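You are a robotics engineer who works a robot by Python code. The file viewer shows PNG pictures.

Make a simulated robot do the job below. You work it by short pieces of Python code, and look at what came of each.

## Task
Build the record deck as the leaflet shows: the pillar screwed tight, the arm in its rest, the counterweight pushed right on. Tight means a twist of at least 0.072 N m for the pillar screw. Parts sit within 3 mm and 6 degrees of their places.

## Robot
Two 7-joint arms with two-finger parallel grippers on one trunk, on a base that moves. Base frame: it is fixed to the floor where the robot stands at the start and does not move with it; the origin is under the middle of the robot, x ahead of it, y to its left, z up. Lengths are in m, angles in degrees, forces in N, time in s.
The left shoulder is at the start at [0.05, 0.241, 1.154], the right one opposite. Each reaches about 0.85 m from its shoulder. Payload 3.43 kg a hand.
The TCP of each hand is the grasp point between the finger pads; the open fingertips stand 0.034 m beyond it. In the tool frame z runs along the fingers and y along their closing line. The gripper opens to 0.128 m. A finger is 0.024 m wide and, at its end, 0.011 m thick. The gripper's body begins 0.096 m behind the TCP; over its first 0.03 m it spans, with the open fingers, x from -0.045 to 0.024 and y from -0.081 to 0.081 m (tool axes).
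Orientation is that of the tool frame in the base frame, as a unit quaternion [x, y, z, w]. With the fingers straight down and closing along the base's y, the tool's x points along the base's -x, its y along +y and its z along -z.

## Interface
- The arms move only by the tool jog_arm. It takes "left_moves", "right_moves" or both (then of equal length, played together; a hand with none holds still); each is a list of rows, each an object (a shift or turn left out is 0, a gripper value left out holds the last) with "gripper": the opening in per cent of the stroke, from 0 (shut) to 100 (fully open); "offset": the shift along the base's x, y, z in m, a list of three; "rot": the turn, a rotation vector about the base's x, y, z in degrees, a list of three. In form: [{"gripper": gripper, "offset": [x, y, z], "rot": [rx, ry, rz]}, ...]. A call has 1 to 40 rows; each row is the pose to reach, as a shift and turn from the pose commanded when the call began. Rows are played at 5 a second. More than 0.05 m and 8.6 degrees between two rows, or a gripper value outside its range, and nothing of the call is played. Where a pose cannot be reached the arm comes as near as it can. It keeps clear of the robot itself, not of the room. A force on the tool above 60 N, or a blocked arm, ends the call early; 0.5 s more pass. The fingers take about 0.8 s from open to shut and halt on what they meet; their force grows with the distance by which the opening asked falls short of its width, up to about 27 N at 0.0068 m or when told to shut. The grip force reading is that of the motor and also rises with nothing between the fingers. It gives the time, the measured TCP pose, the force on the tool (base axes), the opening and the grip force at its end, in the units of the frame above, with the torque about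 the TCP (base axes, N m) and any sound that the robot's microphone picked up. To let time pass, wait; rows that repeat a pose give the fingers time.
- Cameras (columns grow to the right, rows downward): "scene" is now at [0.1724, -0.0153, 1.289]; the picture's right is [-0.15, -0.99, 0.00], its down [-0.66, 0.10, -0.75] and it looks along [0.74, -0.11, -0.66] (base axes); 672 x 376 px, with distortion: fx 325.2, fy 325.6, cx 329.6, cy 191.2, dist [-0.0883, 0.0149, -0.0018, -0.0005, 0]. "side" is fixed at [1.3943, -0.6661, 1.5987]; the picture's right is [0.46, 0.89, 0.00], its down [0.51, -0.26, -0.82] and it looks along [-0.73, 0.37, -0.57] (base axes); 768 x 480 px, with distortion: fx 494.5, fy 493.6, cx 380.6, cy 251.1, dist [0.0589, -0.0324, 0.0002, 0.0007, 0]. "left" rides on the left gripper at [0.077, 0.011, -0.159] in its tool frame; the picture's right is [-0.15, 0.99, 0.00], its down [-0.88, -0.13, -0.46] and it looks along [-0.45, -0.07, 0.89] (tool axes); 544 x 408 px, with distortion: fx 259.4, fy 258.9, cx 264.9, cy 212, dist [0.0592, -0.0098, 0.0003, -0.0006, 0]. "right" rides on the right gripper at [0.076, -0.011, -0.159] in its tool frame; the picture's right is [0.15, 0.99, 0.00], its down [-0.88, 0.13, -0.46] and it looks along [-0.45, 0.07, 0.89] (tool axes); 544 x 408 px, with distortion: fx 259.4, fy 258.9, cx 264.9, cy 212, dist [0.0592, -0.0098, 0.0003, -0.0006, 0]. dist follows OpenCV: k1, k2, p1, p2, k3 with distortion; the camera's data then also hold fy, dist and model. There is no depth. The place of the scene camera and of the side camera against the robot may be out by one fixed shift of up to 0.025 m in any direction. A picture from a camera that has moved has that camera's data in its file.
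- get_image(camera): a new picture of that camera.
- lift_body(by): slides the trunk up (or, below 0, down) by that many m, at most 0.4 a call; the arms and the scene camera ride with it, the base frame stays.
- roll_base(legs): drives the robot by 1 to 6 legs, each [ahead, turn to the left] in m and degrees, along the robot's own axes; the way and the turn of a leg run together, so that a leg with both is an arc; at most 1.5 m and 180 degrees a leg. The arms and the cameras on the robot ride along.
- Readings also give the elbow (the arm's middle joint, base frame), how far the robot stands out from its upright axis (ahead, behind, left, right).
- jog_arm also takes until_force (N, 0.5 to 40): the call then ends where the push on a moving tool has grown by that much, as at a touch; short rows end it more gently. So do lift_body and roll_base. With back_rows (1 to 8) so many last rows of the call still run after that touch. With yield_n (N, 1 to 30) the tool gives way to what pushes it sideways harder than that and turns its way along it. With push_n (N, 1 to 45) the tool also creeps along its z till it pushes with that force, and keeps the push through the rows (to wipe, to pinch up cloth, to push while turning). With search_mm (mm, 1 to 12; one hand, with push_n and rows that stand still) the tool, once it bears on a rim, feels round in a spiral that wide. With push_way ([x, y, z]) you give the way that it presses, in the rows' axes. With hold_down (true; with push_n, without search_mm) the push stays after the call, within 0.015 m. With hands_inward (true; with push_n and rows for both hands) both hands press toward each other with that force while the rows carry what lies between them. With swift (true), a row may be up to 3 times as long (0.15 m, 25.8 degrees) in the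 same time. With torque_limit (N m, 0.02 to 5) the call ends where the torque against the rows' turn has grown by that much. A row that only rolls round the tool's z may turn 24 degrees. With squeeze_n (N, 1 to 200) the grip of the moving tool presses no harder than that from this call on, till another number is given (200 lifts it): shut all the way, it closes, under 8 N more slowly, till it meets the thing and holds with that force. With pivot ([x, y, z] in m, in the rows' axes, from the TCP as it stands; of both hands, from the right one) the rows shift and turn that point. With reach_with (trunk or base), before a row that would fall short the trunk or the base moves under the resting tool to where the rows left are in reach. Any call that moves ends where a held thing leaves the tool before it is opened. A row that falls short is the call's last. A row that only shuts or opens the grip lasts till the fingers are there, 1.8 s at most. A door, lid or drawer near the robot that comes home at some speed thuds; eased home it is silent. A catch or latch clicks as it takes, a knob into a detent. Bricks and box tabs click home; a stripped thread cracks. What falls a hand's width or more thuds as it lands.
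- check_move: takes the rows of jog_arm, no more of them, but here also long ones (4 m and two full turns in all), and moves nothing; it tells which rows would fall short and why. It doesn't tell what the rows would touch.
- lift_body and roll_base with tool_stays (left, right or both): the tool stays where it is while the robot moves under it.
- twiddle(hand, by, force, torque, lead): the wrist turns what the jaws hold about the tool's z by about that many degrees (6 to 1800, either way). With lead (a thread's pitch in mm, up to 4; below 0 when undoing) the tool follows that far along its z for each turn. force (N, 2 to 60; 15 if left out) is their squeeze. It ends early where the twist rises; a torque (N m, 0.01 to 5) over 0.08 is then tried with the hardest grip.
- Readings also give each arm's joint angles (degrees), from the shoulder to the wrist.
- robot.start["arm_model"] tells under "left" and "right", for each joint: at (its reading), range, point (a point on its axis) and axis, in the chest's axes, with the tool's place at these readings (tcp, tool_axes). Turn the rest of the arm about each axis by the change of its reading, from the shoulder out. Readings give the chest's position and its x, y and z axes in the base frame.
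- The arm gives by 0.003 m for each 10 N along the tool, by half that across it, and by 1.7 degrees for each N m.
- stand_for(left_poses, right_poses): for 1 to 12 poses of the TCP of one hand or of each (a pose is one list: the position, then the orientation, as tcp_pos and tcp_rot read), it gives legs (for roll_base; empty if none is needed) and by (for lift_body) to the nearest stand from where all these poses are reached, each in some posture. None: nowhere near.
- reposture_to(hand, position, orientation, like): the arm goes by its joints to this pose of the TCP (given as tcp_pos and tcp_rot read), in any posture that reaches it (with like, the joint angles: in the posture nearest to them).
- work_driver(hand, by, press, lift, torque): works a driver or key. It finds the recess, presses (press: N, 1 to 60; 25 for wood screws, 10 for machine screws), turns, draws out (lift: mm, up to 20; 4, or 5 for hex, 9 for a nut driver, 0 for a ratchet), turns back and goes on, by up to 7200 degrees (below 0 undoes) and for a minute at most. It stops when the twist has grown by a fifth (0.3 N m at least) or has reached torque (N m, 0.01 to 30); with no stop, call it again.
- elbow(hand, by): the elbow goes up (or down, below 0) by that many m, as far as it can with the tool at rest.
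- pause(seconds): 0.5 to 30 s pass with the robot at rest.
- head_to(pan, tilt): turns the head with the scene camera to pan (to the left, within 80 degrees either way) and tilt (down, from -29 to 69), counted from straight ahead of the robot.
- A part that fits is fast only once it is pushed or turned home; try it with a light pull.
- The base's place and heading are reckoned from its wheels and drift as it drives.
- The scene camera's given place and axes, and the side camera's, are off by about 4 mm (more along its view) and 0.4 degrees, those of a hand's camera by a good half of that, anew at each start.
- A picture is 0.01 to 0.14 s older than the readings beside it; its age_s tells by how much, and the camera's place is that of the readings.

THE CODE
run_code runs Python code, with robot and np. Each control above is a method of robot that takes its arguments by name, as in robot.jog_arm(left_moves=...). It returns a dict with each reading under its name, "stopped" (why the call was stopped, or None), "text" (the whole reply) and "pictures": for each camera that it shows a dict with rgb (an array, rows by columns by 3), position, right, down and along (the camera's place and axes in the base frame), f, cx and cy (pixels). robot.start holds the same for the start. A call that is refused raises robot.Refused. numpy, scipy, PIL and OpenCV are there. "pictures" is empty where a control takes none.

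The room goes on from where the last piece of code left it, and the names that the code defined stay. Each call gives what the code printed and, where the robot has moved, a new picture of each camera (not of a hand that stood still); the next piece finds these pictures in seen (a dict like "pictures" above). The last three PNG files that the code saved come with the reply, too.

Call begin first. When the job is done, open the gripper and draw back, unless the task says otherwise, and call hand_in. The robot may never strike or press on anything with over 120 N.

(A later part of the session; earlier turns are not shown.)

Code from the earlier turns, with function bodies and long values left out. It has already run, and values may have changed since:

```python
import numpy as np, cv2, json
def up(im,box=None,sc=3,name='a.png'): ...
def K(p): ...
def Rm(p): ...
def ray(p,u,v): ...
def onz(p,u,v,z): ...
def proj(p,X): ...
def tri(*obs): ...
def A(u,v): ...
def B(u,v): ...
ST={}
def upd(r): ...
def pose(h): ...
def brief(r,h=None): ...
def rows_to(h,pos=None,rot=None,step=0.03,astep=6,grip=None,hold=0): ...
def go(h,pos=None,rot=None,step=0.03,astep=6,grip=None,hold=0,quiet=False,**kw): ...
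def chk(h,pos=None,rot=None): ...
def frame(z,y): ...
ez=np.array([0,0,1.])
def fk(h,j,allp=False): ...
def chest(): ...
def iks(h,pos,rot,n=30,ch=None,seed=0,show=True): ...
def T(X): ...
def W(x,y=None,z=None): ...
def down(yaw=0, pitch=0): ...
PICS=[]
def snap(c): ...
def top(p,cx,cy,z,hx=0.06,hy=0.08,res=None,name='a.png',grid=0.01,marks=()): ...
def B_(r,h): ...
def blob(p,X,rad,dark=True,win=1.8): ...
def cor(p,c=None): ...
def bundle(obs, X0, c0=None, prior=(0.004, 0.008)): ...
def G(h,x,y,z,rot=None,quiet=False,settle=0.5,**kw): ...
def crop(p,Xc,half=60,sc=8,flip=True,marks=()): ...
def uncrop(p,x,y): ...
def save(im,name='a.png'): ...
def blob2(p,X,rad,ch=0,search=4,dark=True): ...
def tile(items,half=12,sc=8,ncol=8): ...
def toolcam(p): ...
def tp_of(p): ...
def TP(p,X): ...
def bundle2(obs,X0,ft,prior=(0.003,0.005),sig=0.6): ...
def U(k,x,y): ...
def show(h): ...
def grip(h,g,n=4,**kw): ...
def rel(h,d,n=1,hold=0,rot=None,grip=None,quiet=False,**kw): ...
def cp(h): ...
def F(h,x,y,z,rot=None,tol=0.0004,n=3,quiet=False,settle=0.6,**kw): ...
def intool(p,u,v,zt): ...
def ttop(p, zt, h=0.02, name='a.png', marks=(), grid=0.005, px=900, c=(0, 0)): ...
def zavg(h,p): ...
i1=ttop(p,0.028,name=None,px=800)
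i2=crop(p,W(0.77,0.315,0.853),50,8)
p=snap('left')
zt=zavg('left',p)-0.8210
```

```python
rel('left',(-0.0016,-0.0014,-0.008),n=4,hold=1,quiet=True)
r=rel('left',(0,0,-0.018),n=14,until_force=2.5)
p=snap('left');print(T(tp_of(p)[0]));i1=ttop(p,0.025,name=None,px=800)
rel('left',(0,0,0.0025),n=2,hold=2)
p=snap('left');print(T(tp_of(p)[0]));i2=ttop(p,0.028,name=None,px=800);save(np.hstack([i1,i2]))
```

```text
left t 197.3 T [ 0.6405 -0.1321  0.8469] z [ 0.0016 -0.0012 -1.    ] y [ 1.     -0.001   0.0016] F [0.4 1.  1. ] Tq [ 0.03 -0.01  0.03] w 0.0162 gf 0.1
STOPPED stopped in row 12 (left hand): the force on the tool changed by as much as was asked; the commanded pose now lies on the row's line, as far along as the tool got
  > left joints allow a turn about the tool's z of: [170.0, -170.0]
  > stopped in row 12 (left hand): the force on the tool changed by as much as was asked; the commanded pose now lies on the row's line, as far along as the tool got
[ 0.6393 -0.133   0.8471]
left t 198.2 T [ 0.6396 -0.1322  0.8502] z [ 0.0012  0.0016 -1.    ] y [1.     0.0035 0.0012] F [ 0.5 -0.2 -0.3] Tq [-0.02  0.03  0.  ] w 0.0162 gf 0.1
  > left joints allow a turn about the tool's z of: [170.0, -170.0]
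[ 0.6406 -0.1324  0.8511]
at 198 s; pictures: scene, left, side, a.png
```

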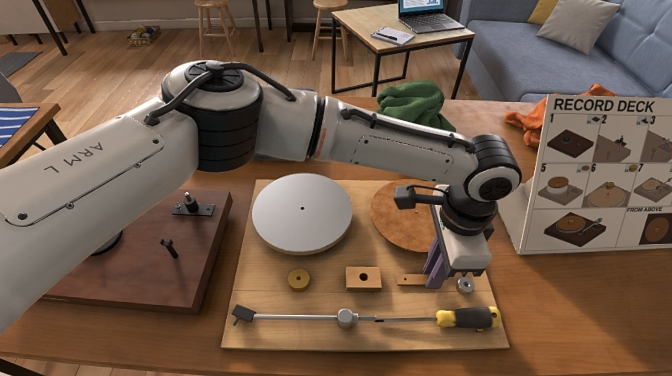

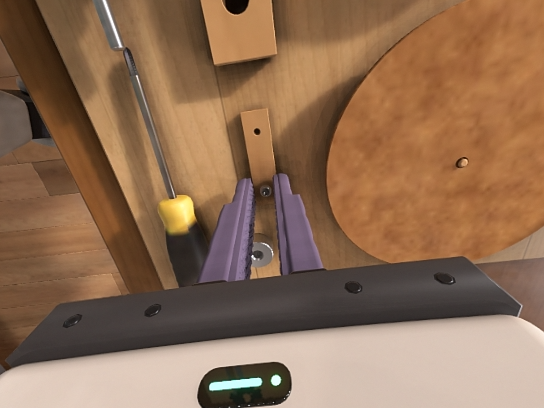

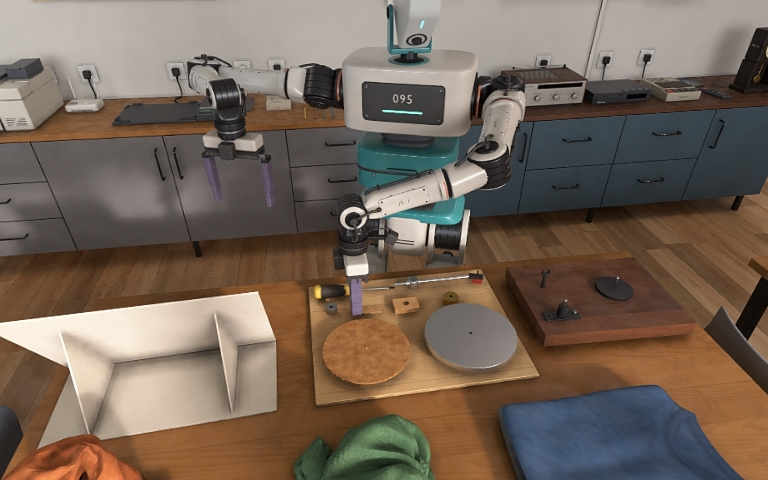

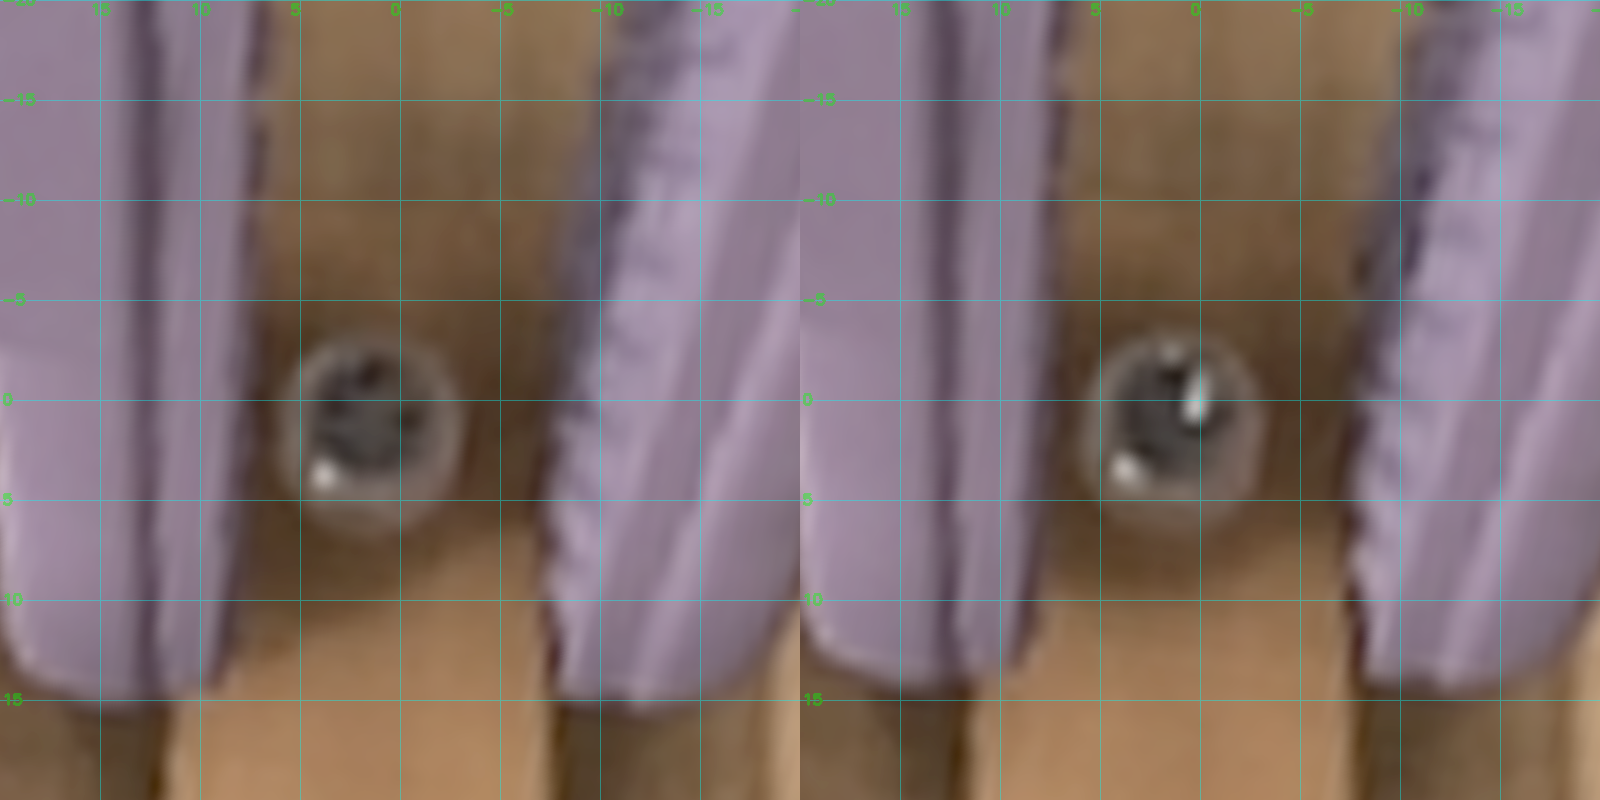

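```python
rel('left',(0.001,0,-0.0003),n=1,hold=2)
p=snap('left');i1=ttop(p,0.028,name=None,px=600)
grip('left',0,6)
p=snap('left');i2=ttop(p,0.028,name=None,px=600)
rel('left',(0,0,0.015),n=8)
rel('left',(0,0,0.04),n=3)
p=snap('left');i3=ttop(p,0.028,name=None,px=600);save(np.hstack([i1,i2,i3]))
```

```text
left t 198.9 T [ 0.6409 -0.1322  0.8506] z [ 0.0012  0.0016 -1.    ] y [1.     0.0035 0.0012] F [ 1.1 -0.3  0.5] Tq [-0.   -0.02 -0.01] w 0.0162 gf 0.1
  > left joints allow a turn about the tool's z of: [170.0, -170.0]
left t 200.9 T [ 0.6409 -0.1322  0.8506] z [ 0.0012  0.0016 -1.    ] y [1.     0.0035 0.0012] F [-0.5 -0.8 -0.4] Tq [ 0.01  0.   -0.01] w 0.008 gf 27.0
  > left joints allow a turn about the tool's z of: [170.0, -170.0]
left t 202.8 T [ 0.6397 -0.1324  0.8652] z [ 0.0012  0.0016 -1.    ] y [1.     0.0035 0.0012] F [-0.6 -0.8  0. ] Tq [-0.03  0.02 -0.02] w 0.008 gf 27.1
  > left joints allow a turn about the tool's z of: [170.0, -170.0]
left t 203.9 T [ 0.6405 -0.1303  0.9063] z [ 0.0012  0.0016 -1.    ] y [1.     0.0035 0.0012] F [0.2 0.5 0.3] Tq [-0.   -0.02 -0.06] w 0.008 gf 26.7
  > left joints allow a turn about the tool's z of: [170.0, -170.0]
at 204 s; pictures: scene, left, side, a.png
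```

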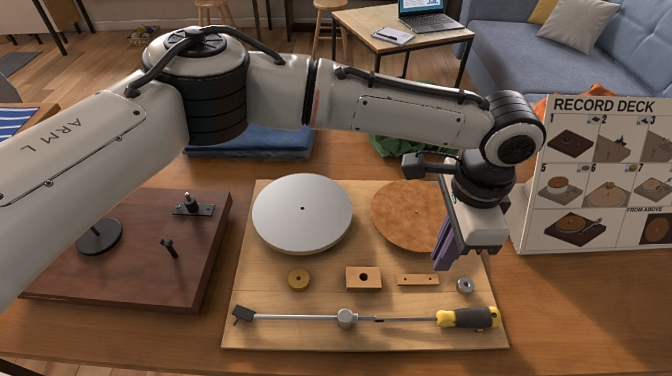

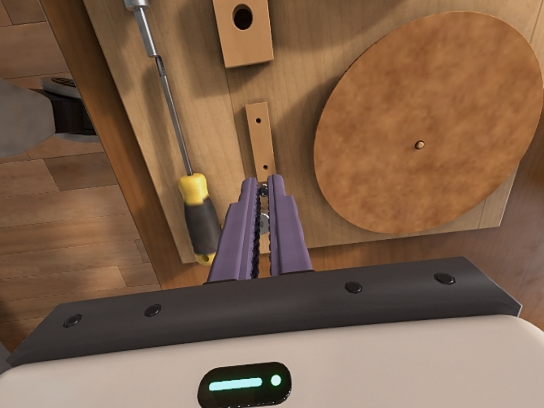

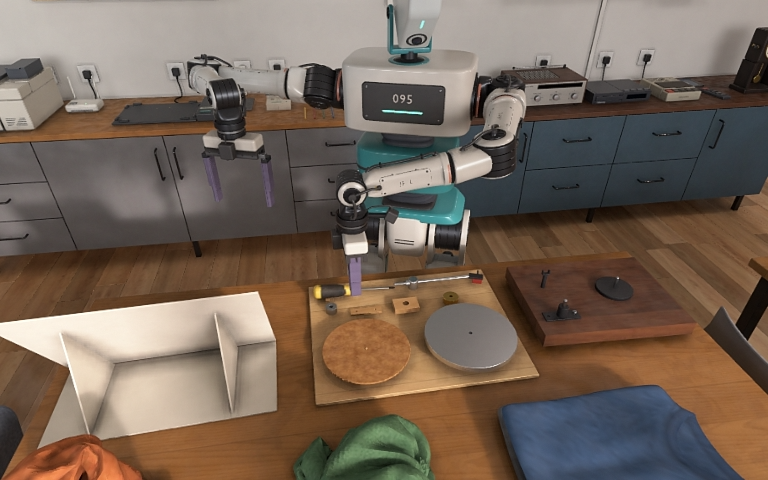

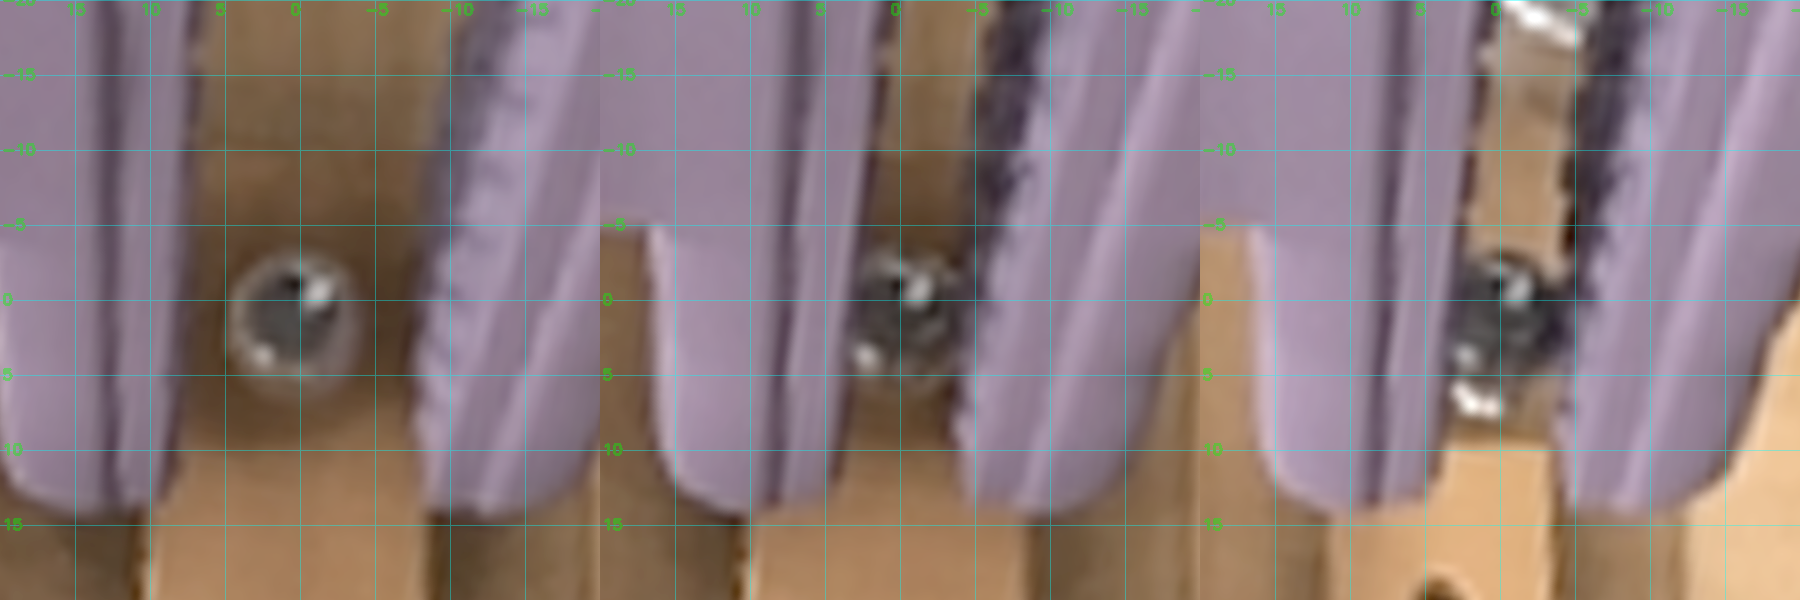

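```python
G('left',0.68,0.08,0.98,down(0),quiet=True)
G('left',0.768,0.27,0.96,down(88),quiet=True)
G('left',0.768,0.2862,0.93,down(88),step=0.012,quiet=True)
rel('left',(0,0,-0.03),n=10,hold=3)
p=snap('left');a,b=tp_of(p);print(T(a),T(b.as_matrix()[:,2]))
zt=zavg('left',p)-0.8483;print(zt)
i1=ttop(p,zt,name=None,px=800);i2=ttop(p,0.042,name=None,px=800);save(np.hstack([i1,i2]))
```

```text
left t 215.9 T [0.7667 0.2875 0.9021] z [ 0.0024  0.0032 -1.    ] y [-0.9995  0.0309 -0.0023] F [0.1 0.1 0.2] Tq [-0.03 -0.01  0.  ] w 0.008 gf 26.7
  > left joints allow a turn about the tool's z of: [310.0, -30.0]
[0.7659 0.2877 0.9018] [ 0.0011  0.004  -1.    ]
0.05366125096485774
at 216 s; pictures: scene, left, side, a.png
```

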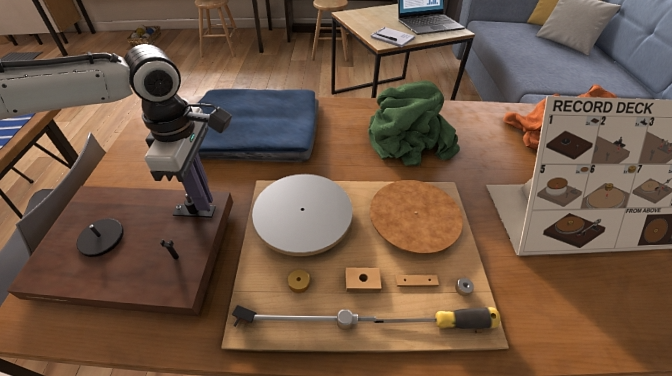

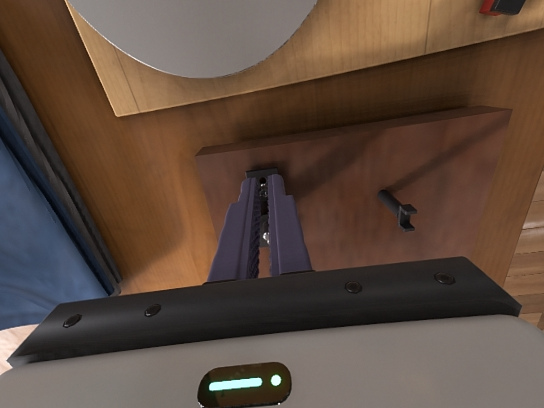

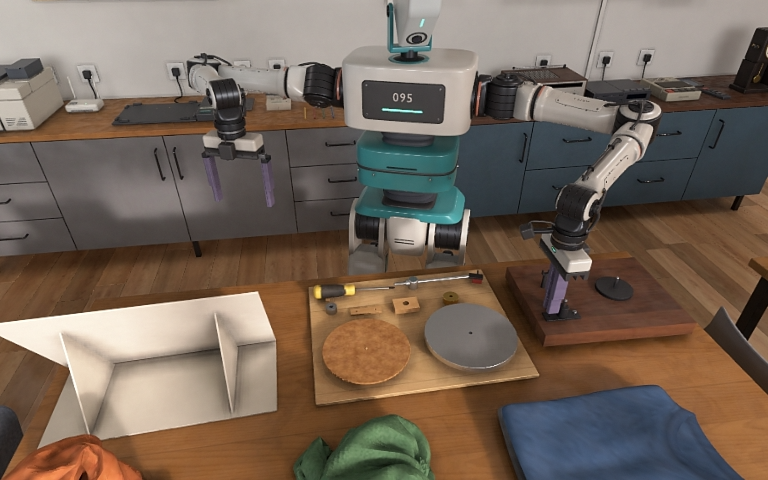

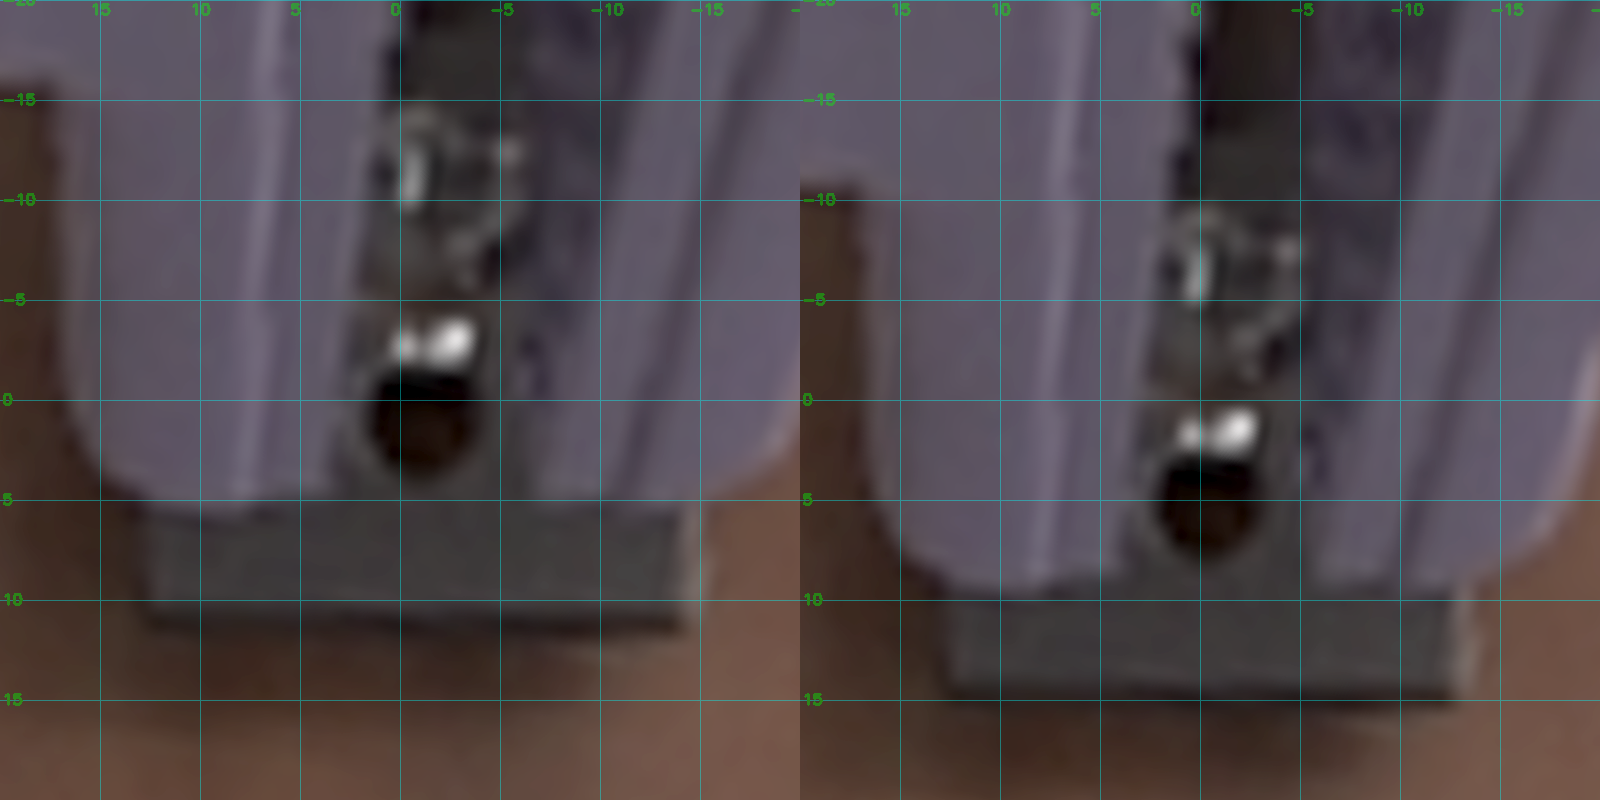

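```python
rel('left',(0.0008,-0.0002,-0.007),n=7,hold=2)
p=snap('left');zt=zavg('left',p)-0.8483;print(zt,T(tp_of(p)[0]));ttop(p,zt,px=800)
```

```text
left t 217.8 T [0.7682 0.2861 0.8937] z [ 0.0024  0.0032 -1.    ] y [-0.9995  0.0309 -0.0023] F [-0.4 -0.3  0.2] Tq [ 0.    0.02 -0.02] w 0.008 gf 26.6
  > left joints allow a turn about the tool's z of: [310.0, -30.0]
0.045620017502538524 [0.7667 0.2874 0.8941]
at 218 s; pictures: scene, left, side, a.png
```

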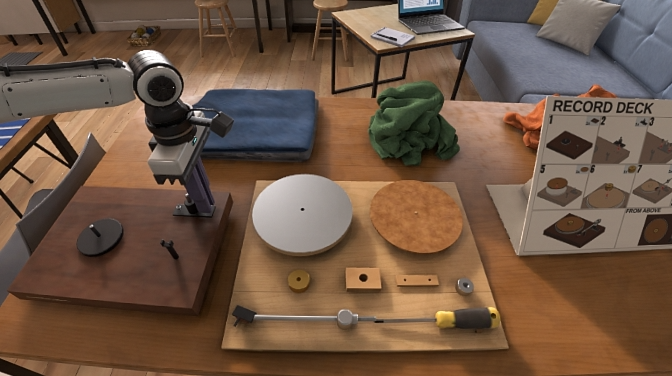

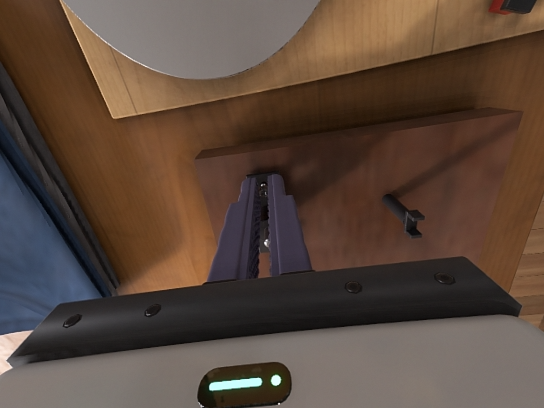

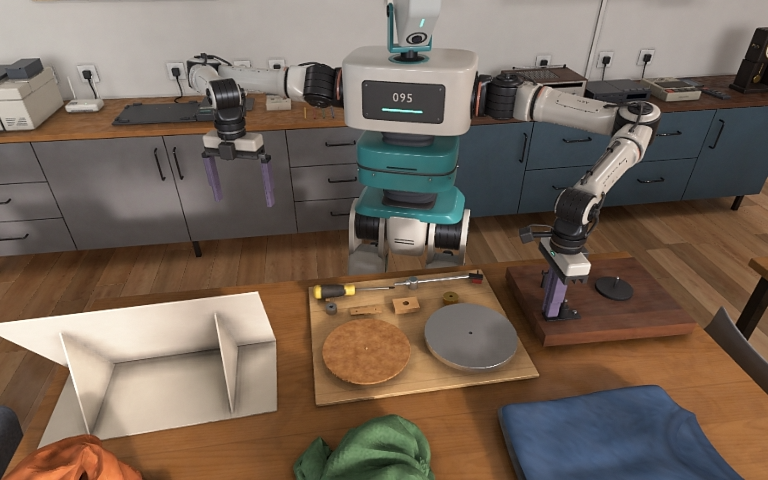

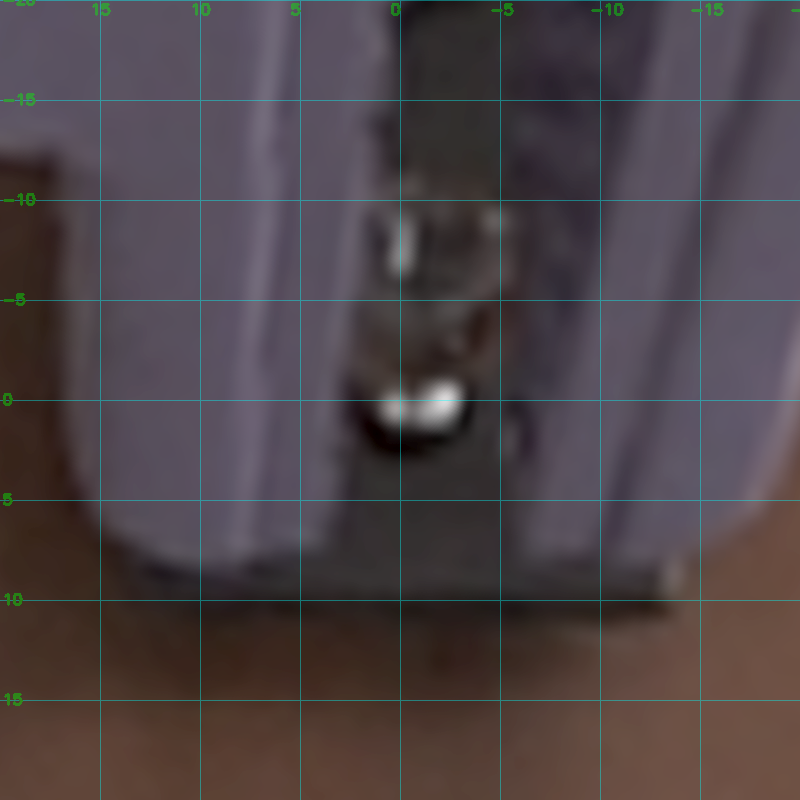

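```python
rel('left',(0,0.0004,-0.0005),n=1,hold=1,quiet=True)
r=rel('left',(0,0,-0.013),n=13,until_force=3.5)
p=snap('left');zt=zavg('left',p)-0.8483;print(zt,T(tp_of(p)[0]));ttop(p,zt,px=800)
```

```text
left t 221.0 T [0.7686 0.2863 0.8854] z [ 0.0024  0.0032 -1.    ] y [-0.9995  0.0309 -0.0023] F [-0.1  0.1  0.2] Tq [-0.03 -0.01  0.01] w 0.008 gf 27.3
STOPPED stopped in row 11 (left hand): the force on the tool changed by as much as was asked; the commanded pose now lies on the row's line, as far along as the tool got
  > left joints allow a turn about the tool's z of: [310.0, -30.0]
  > stopped in row 11 (left hand): the force on the tool changed by as much as was asked; the commanded pose now lies on the row's line, as far along as the tool got
0.037461029089666864 [0.7673 0.2873 0.8861]
at 221 s; pictures: scene, left, side, a.png
```

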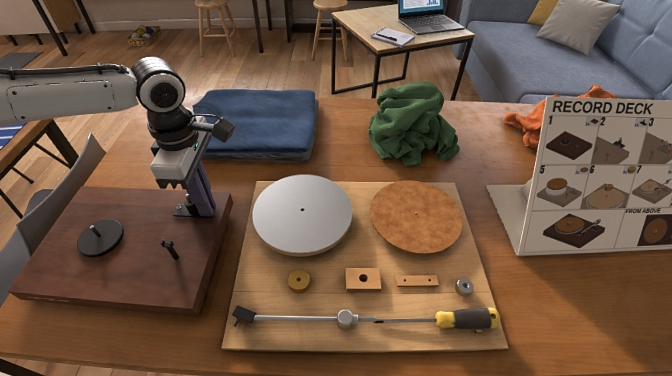

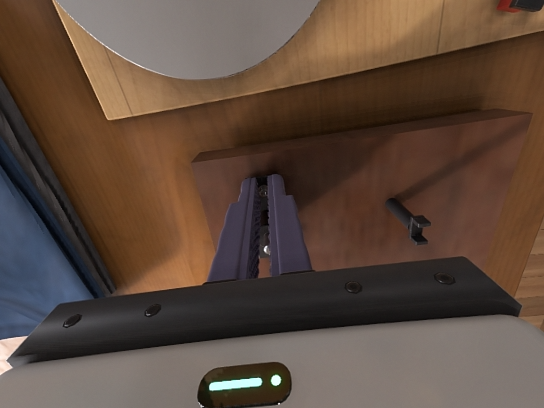

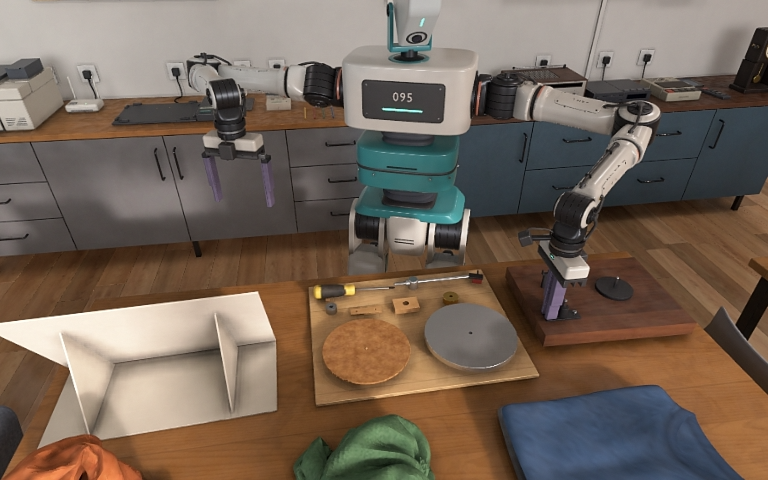

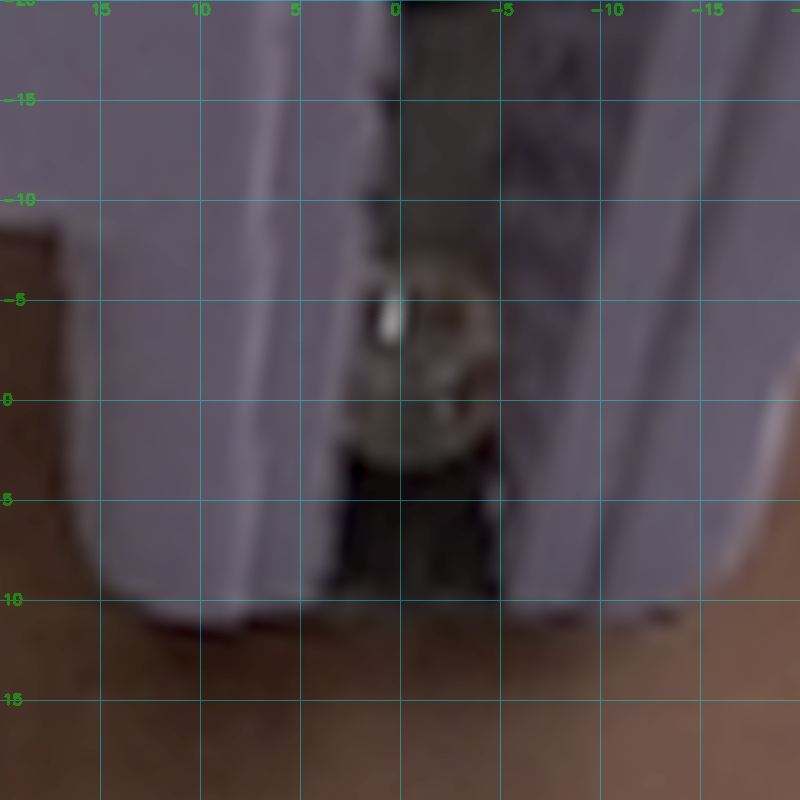

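```python
grip('left',13,4)
rel('left',(0,-0.002,0.02),n=6,quiet=True)
rel('left',(0,0.0,0.035),n=3,quiet=True)
VS=[]
for (x,y,z,yaw,pit) in [(0.768,0.30,0.945,88,0),(0.745,0.315,0.945,0,35),(0.775,0.315,0.94,0,0),(0.76,0.335,0.945,-60,25)]:
    G('left',x,y,z,down(yaw,pit),grip=80,quiet=True);VS.append(snap('left'))
ims=[];LC={}
for p in VS:
    ims.append(crop(p,W(0.77,0.315,0.853),50,7,flip=False));LC[p['id']]=p['lastcrop']
print(LC);save(np.vstack([np.hstack(ims[:2]),np.hstack(ims[2:])]))
```

```text
left t 222.3 T [0.7685 0.2864 0.8854] z [ 0.0024  0.0032 -1.    ] y [-0.9995  0.0309 -0.0023] F [ 0.8 -0.1 -0.4] Tq [-0.   -0.02  0.  ] w 0.0168 gf 0.0
  > left joints allow a turn about the tool's z of: [310.0, -30.0]
{60: (216, 132, 7, False, 700, 700), 61: (208, 88, 7, False, 700, 700), 62: (211, 113, 7, False, 700, 700), 63: (207, 99, 7, False, 700, 700)}
at 237 s; pictures: scene, left, side, a.png
```

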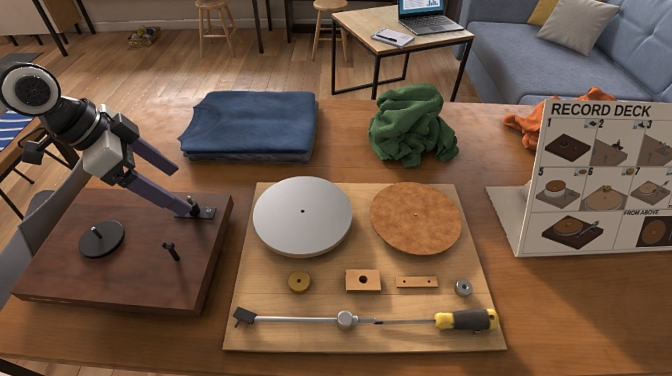

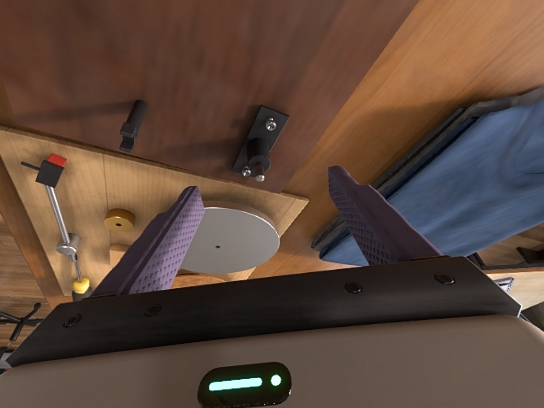

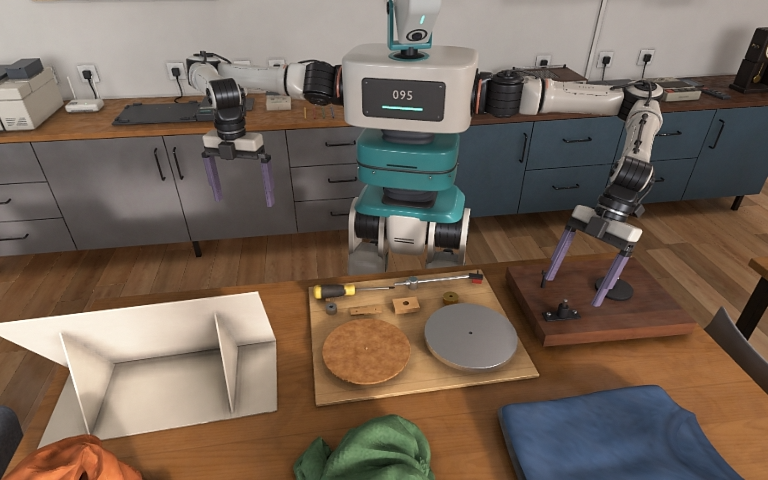

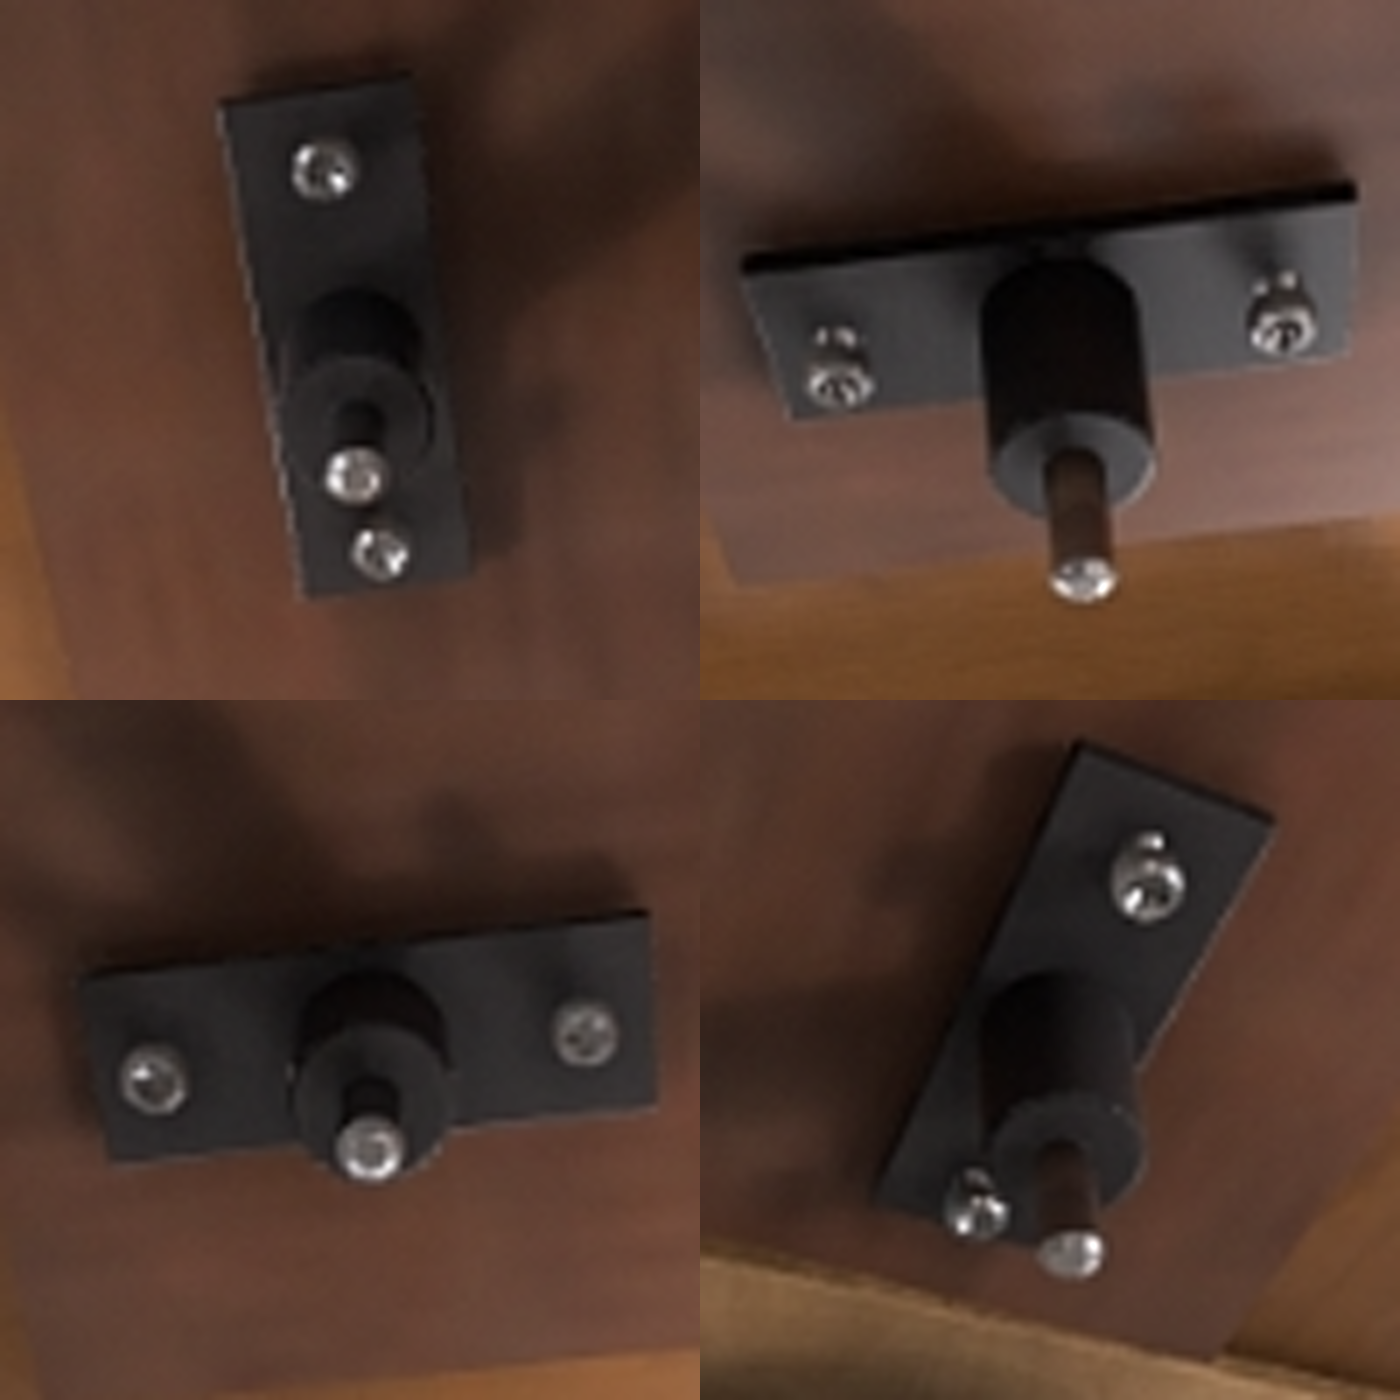

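```python
def U(k,x,y):
    u0,v0,sc,fl,w,h=LC[k];x%=w;y%=h
    if fl: x=w-1-x;y=h-1-y
    return (cor(PICS[k]),u0+(x+.5)/sc-.5,v0+(y+.5)/sc-.5)
M3={}
for nm,o in dict(sR=[U(60,323,174),U(61,841,389),U(62,153,1084),U(63,976,1217)],
   sL=[U(60,380,554),U(61,1285,334),U(62,586,1037),U(63,1148,891)],
   pin=[U(60,356,477),U(61,1084,584),U(62,370,1152),U(63,1072,1256)]).items():
    X_,e=tri(*o);print(nm,T(X_),e);M3[nm]=T(X_)
i1=top(cor(PICS[26]),0.565,-0.12,0.822,0.03,0.13,name=None,res=0.00017)
i2=top(cor(PICS[18]),0.565,-0.12,0.822,0.03,0.13,name=None,res=0.00017)
i3=top(cor(PICS[27]),0.565,-0.12,0.822,0.03,0.13,name=None,res=0.00017)
save(np.vstack([i1,i2,i3]))
```

```text
sR [0.7685 0.2867 0.8565] [0.001, 0.0013, 0.0003, 0.0009]
sL [0.7711 0.3462 0.8563] [0.001, 0.0014, 0.0003, 0.001]
pin [0.77   0.3165 0.893 ] [0.0008, 0.0014, 0.0004, 0.001]
at 237 s; pictures: a.png
```

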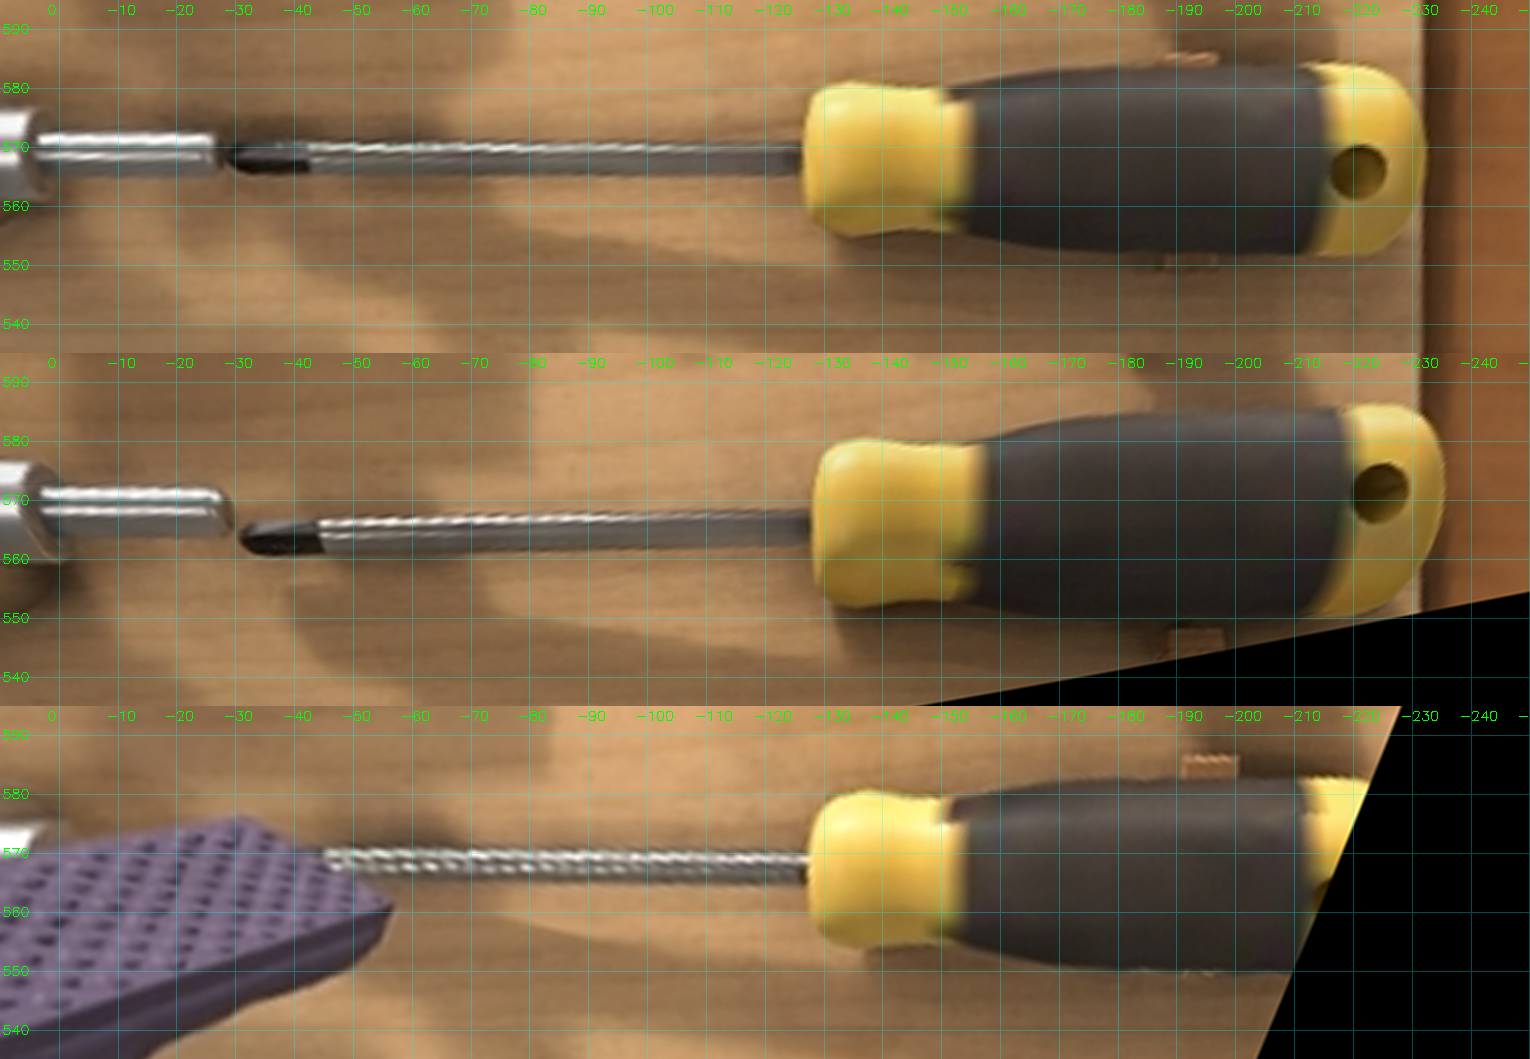

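```python
G('left',0.64,0.28,1.10,down(0),quiet=True,grip=60)
print(ST['right_joint angles'],ST['chest position'])
print('pick');o=iks('right',W(0.568,-0.145,0.845),down(90),n=14)
def rhand(az):  # right tool: z horizontal at azimuth az (table), x up
    z=W(np.cos(np.radians(az)),np.sin(np.radians(az)),0);return frame(z,np.cross(z,ez))
print(T(rhand(45).as_matrix()[:,0]))
for az in(20,45,70):
    print('handover',az);iks('right',W(0.60,-0.03,1.0),rhand(az),n=12)
print('left');iks('left',W(0.60,-0.03,1.06),down(-45),n=10)
print('left drive');iks('left',W(0.77,0.315,1.04),down(0),n=10)
```

```text
[127.1, 83.7, -119.2, 125.7, -82.4, 93.8, -139.2] [0.2291, 0.0164, 1.2191]
pick
  margin 36 [ 75.  27. -98. 100.  74. -79. -36.] elbow [ 0.25 -0.47  1.14]
  margin 27 [  79.   26. -101.  100. -103.   76.  145.] elbow [ 0.25 -0.47  1.16]
[-0. -0.  1.]
handover 20
  margin 16 [-21.  -1. -26. 128.  40. -28. 133.] elbow [ 0.05 -0.13  0.92]
  margin 16 [ 26.  38. -76. 128. -50. -39. -98.] elbow [ 0.09 -0.41  0.99]
  margin 16 [ -21.   -1.  -26.  128. -140.   28.  -47.] elbow [ 0.05 -0.13  0.92]
handover 45
  margin 25 [ 24.  43. -60. 119. -68.   5. -70.] elbow [ 0.07 -0.42  1.01]
  margin 25 [ 11.  35. -43. 119. -89.  18. -56.] elbow [ 0.06 -0.37  0.96]
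  margin 25 [ 47.  48. -86. 119.  85.  13. 146.] elbow [ 0.1  -0.47  1.07]
handover 70
  margin 44 [ 31.  36. -53. 100. -46.  44. -87.] elbow [ 0.12 -0.42  1.  ]
left
  margin 31 [ 111.   20.  -99.  102.  -71.   84. -123.] elbow [0.69 0.06 1.32]
  margin 30 [109.  20. -98. 102. 107. -85.  57.] elbow [0.69 0.06 1.31]
left drive
  margin 27 [ -33.  120.   24.   99.  -67.   75. -137.] elbow [0.67 0.31 1.35]
  margin 19 [ 103.   73.  -95.   99.  -85.   96. -132.] elbow [0.69 0.33 1.24]
  margin 18 [102.  73. -94.  99.  94. -97.  48.] elbow [0.69 0.33 1.24]
  margin 6 [ 123.  -17.  120.   99. -120.  -69.  -46.] elbow [ 0.57 -0.05  1.38]
at 240 s; pictures: scene, left, side
```

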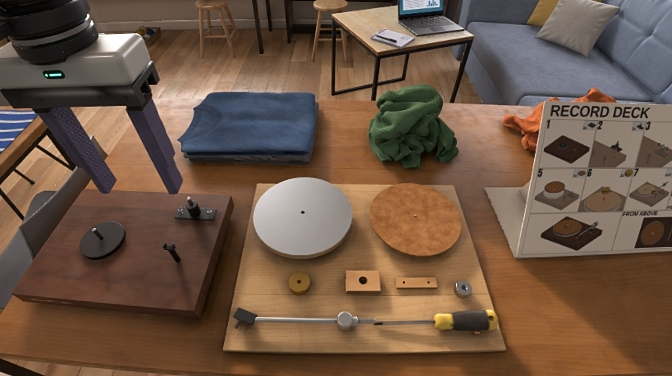

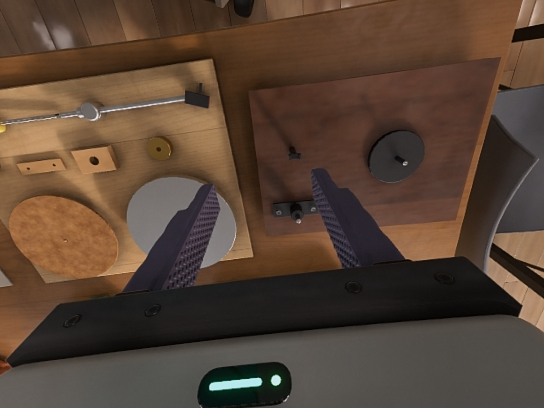

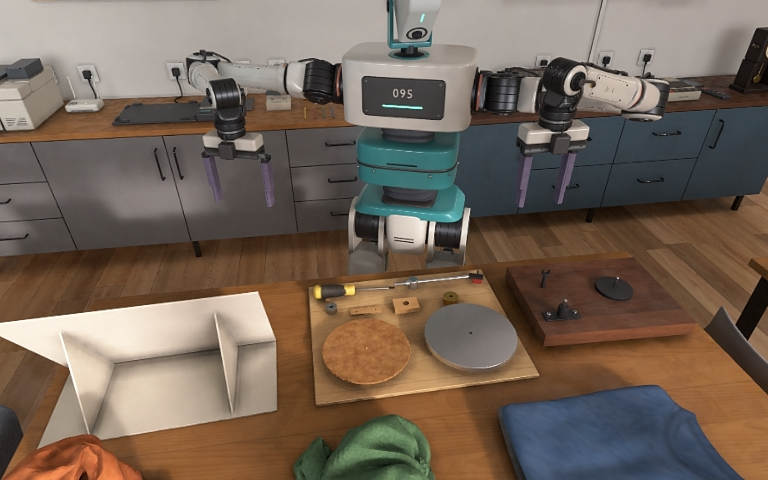

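```python
G('right',0.52,-0.22,1.02,down(-140),quiet=True,grip=45,astep=8)
G('right',0.568,-0.146,0.93,down(-270),astep=8,settle=1)
print(ST['right_joint angles'])
p=snap('right');DR0=p;top(cor(p),0.565,-0.12,0.822,0.04,0.13,res=0.00017)
```

```text
right t 249.0 T [ 0.5683 -0.1464  0.9298] z [-0.0035 -0.0048 -1.    ] y [-1.      0.001   0.0035] F [0.3 0.4 1.1] Tq [ 0.   -0.04  0.03] w 0.0579 gf 0.1
[115.0, 17.0, -129.5, 105.4, -71.4, 55.3, 142.2]
at 249 s; pictures: scene, right, side, a.png
```

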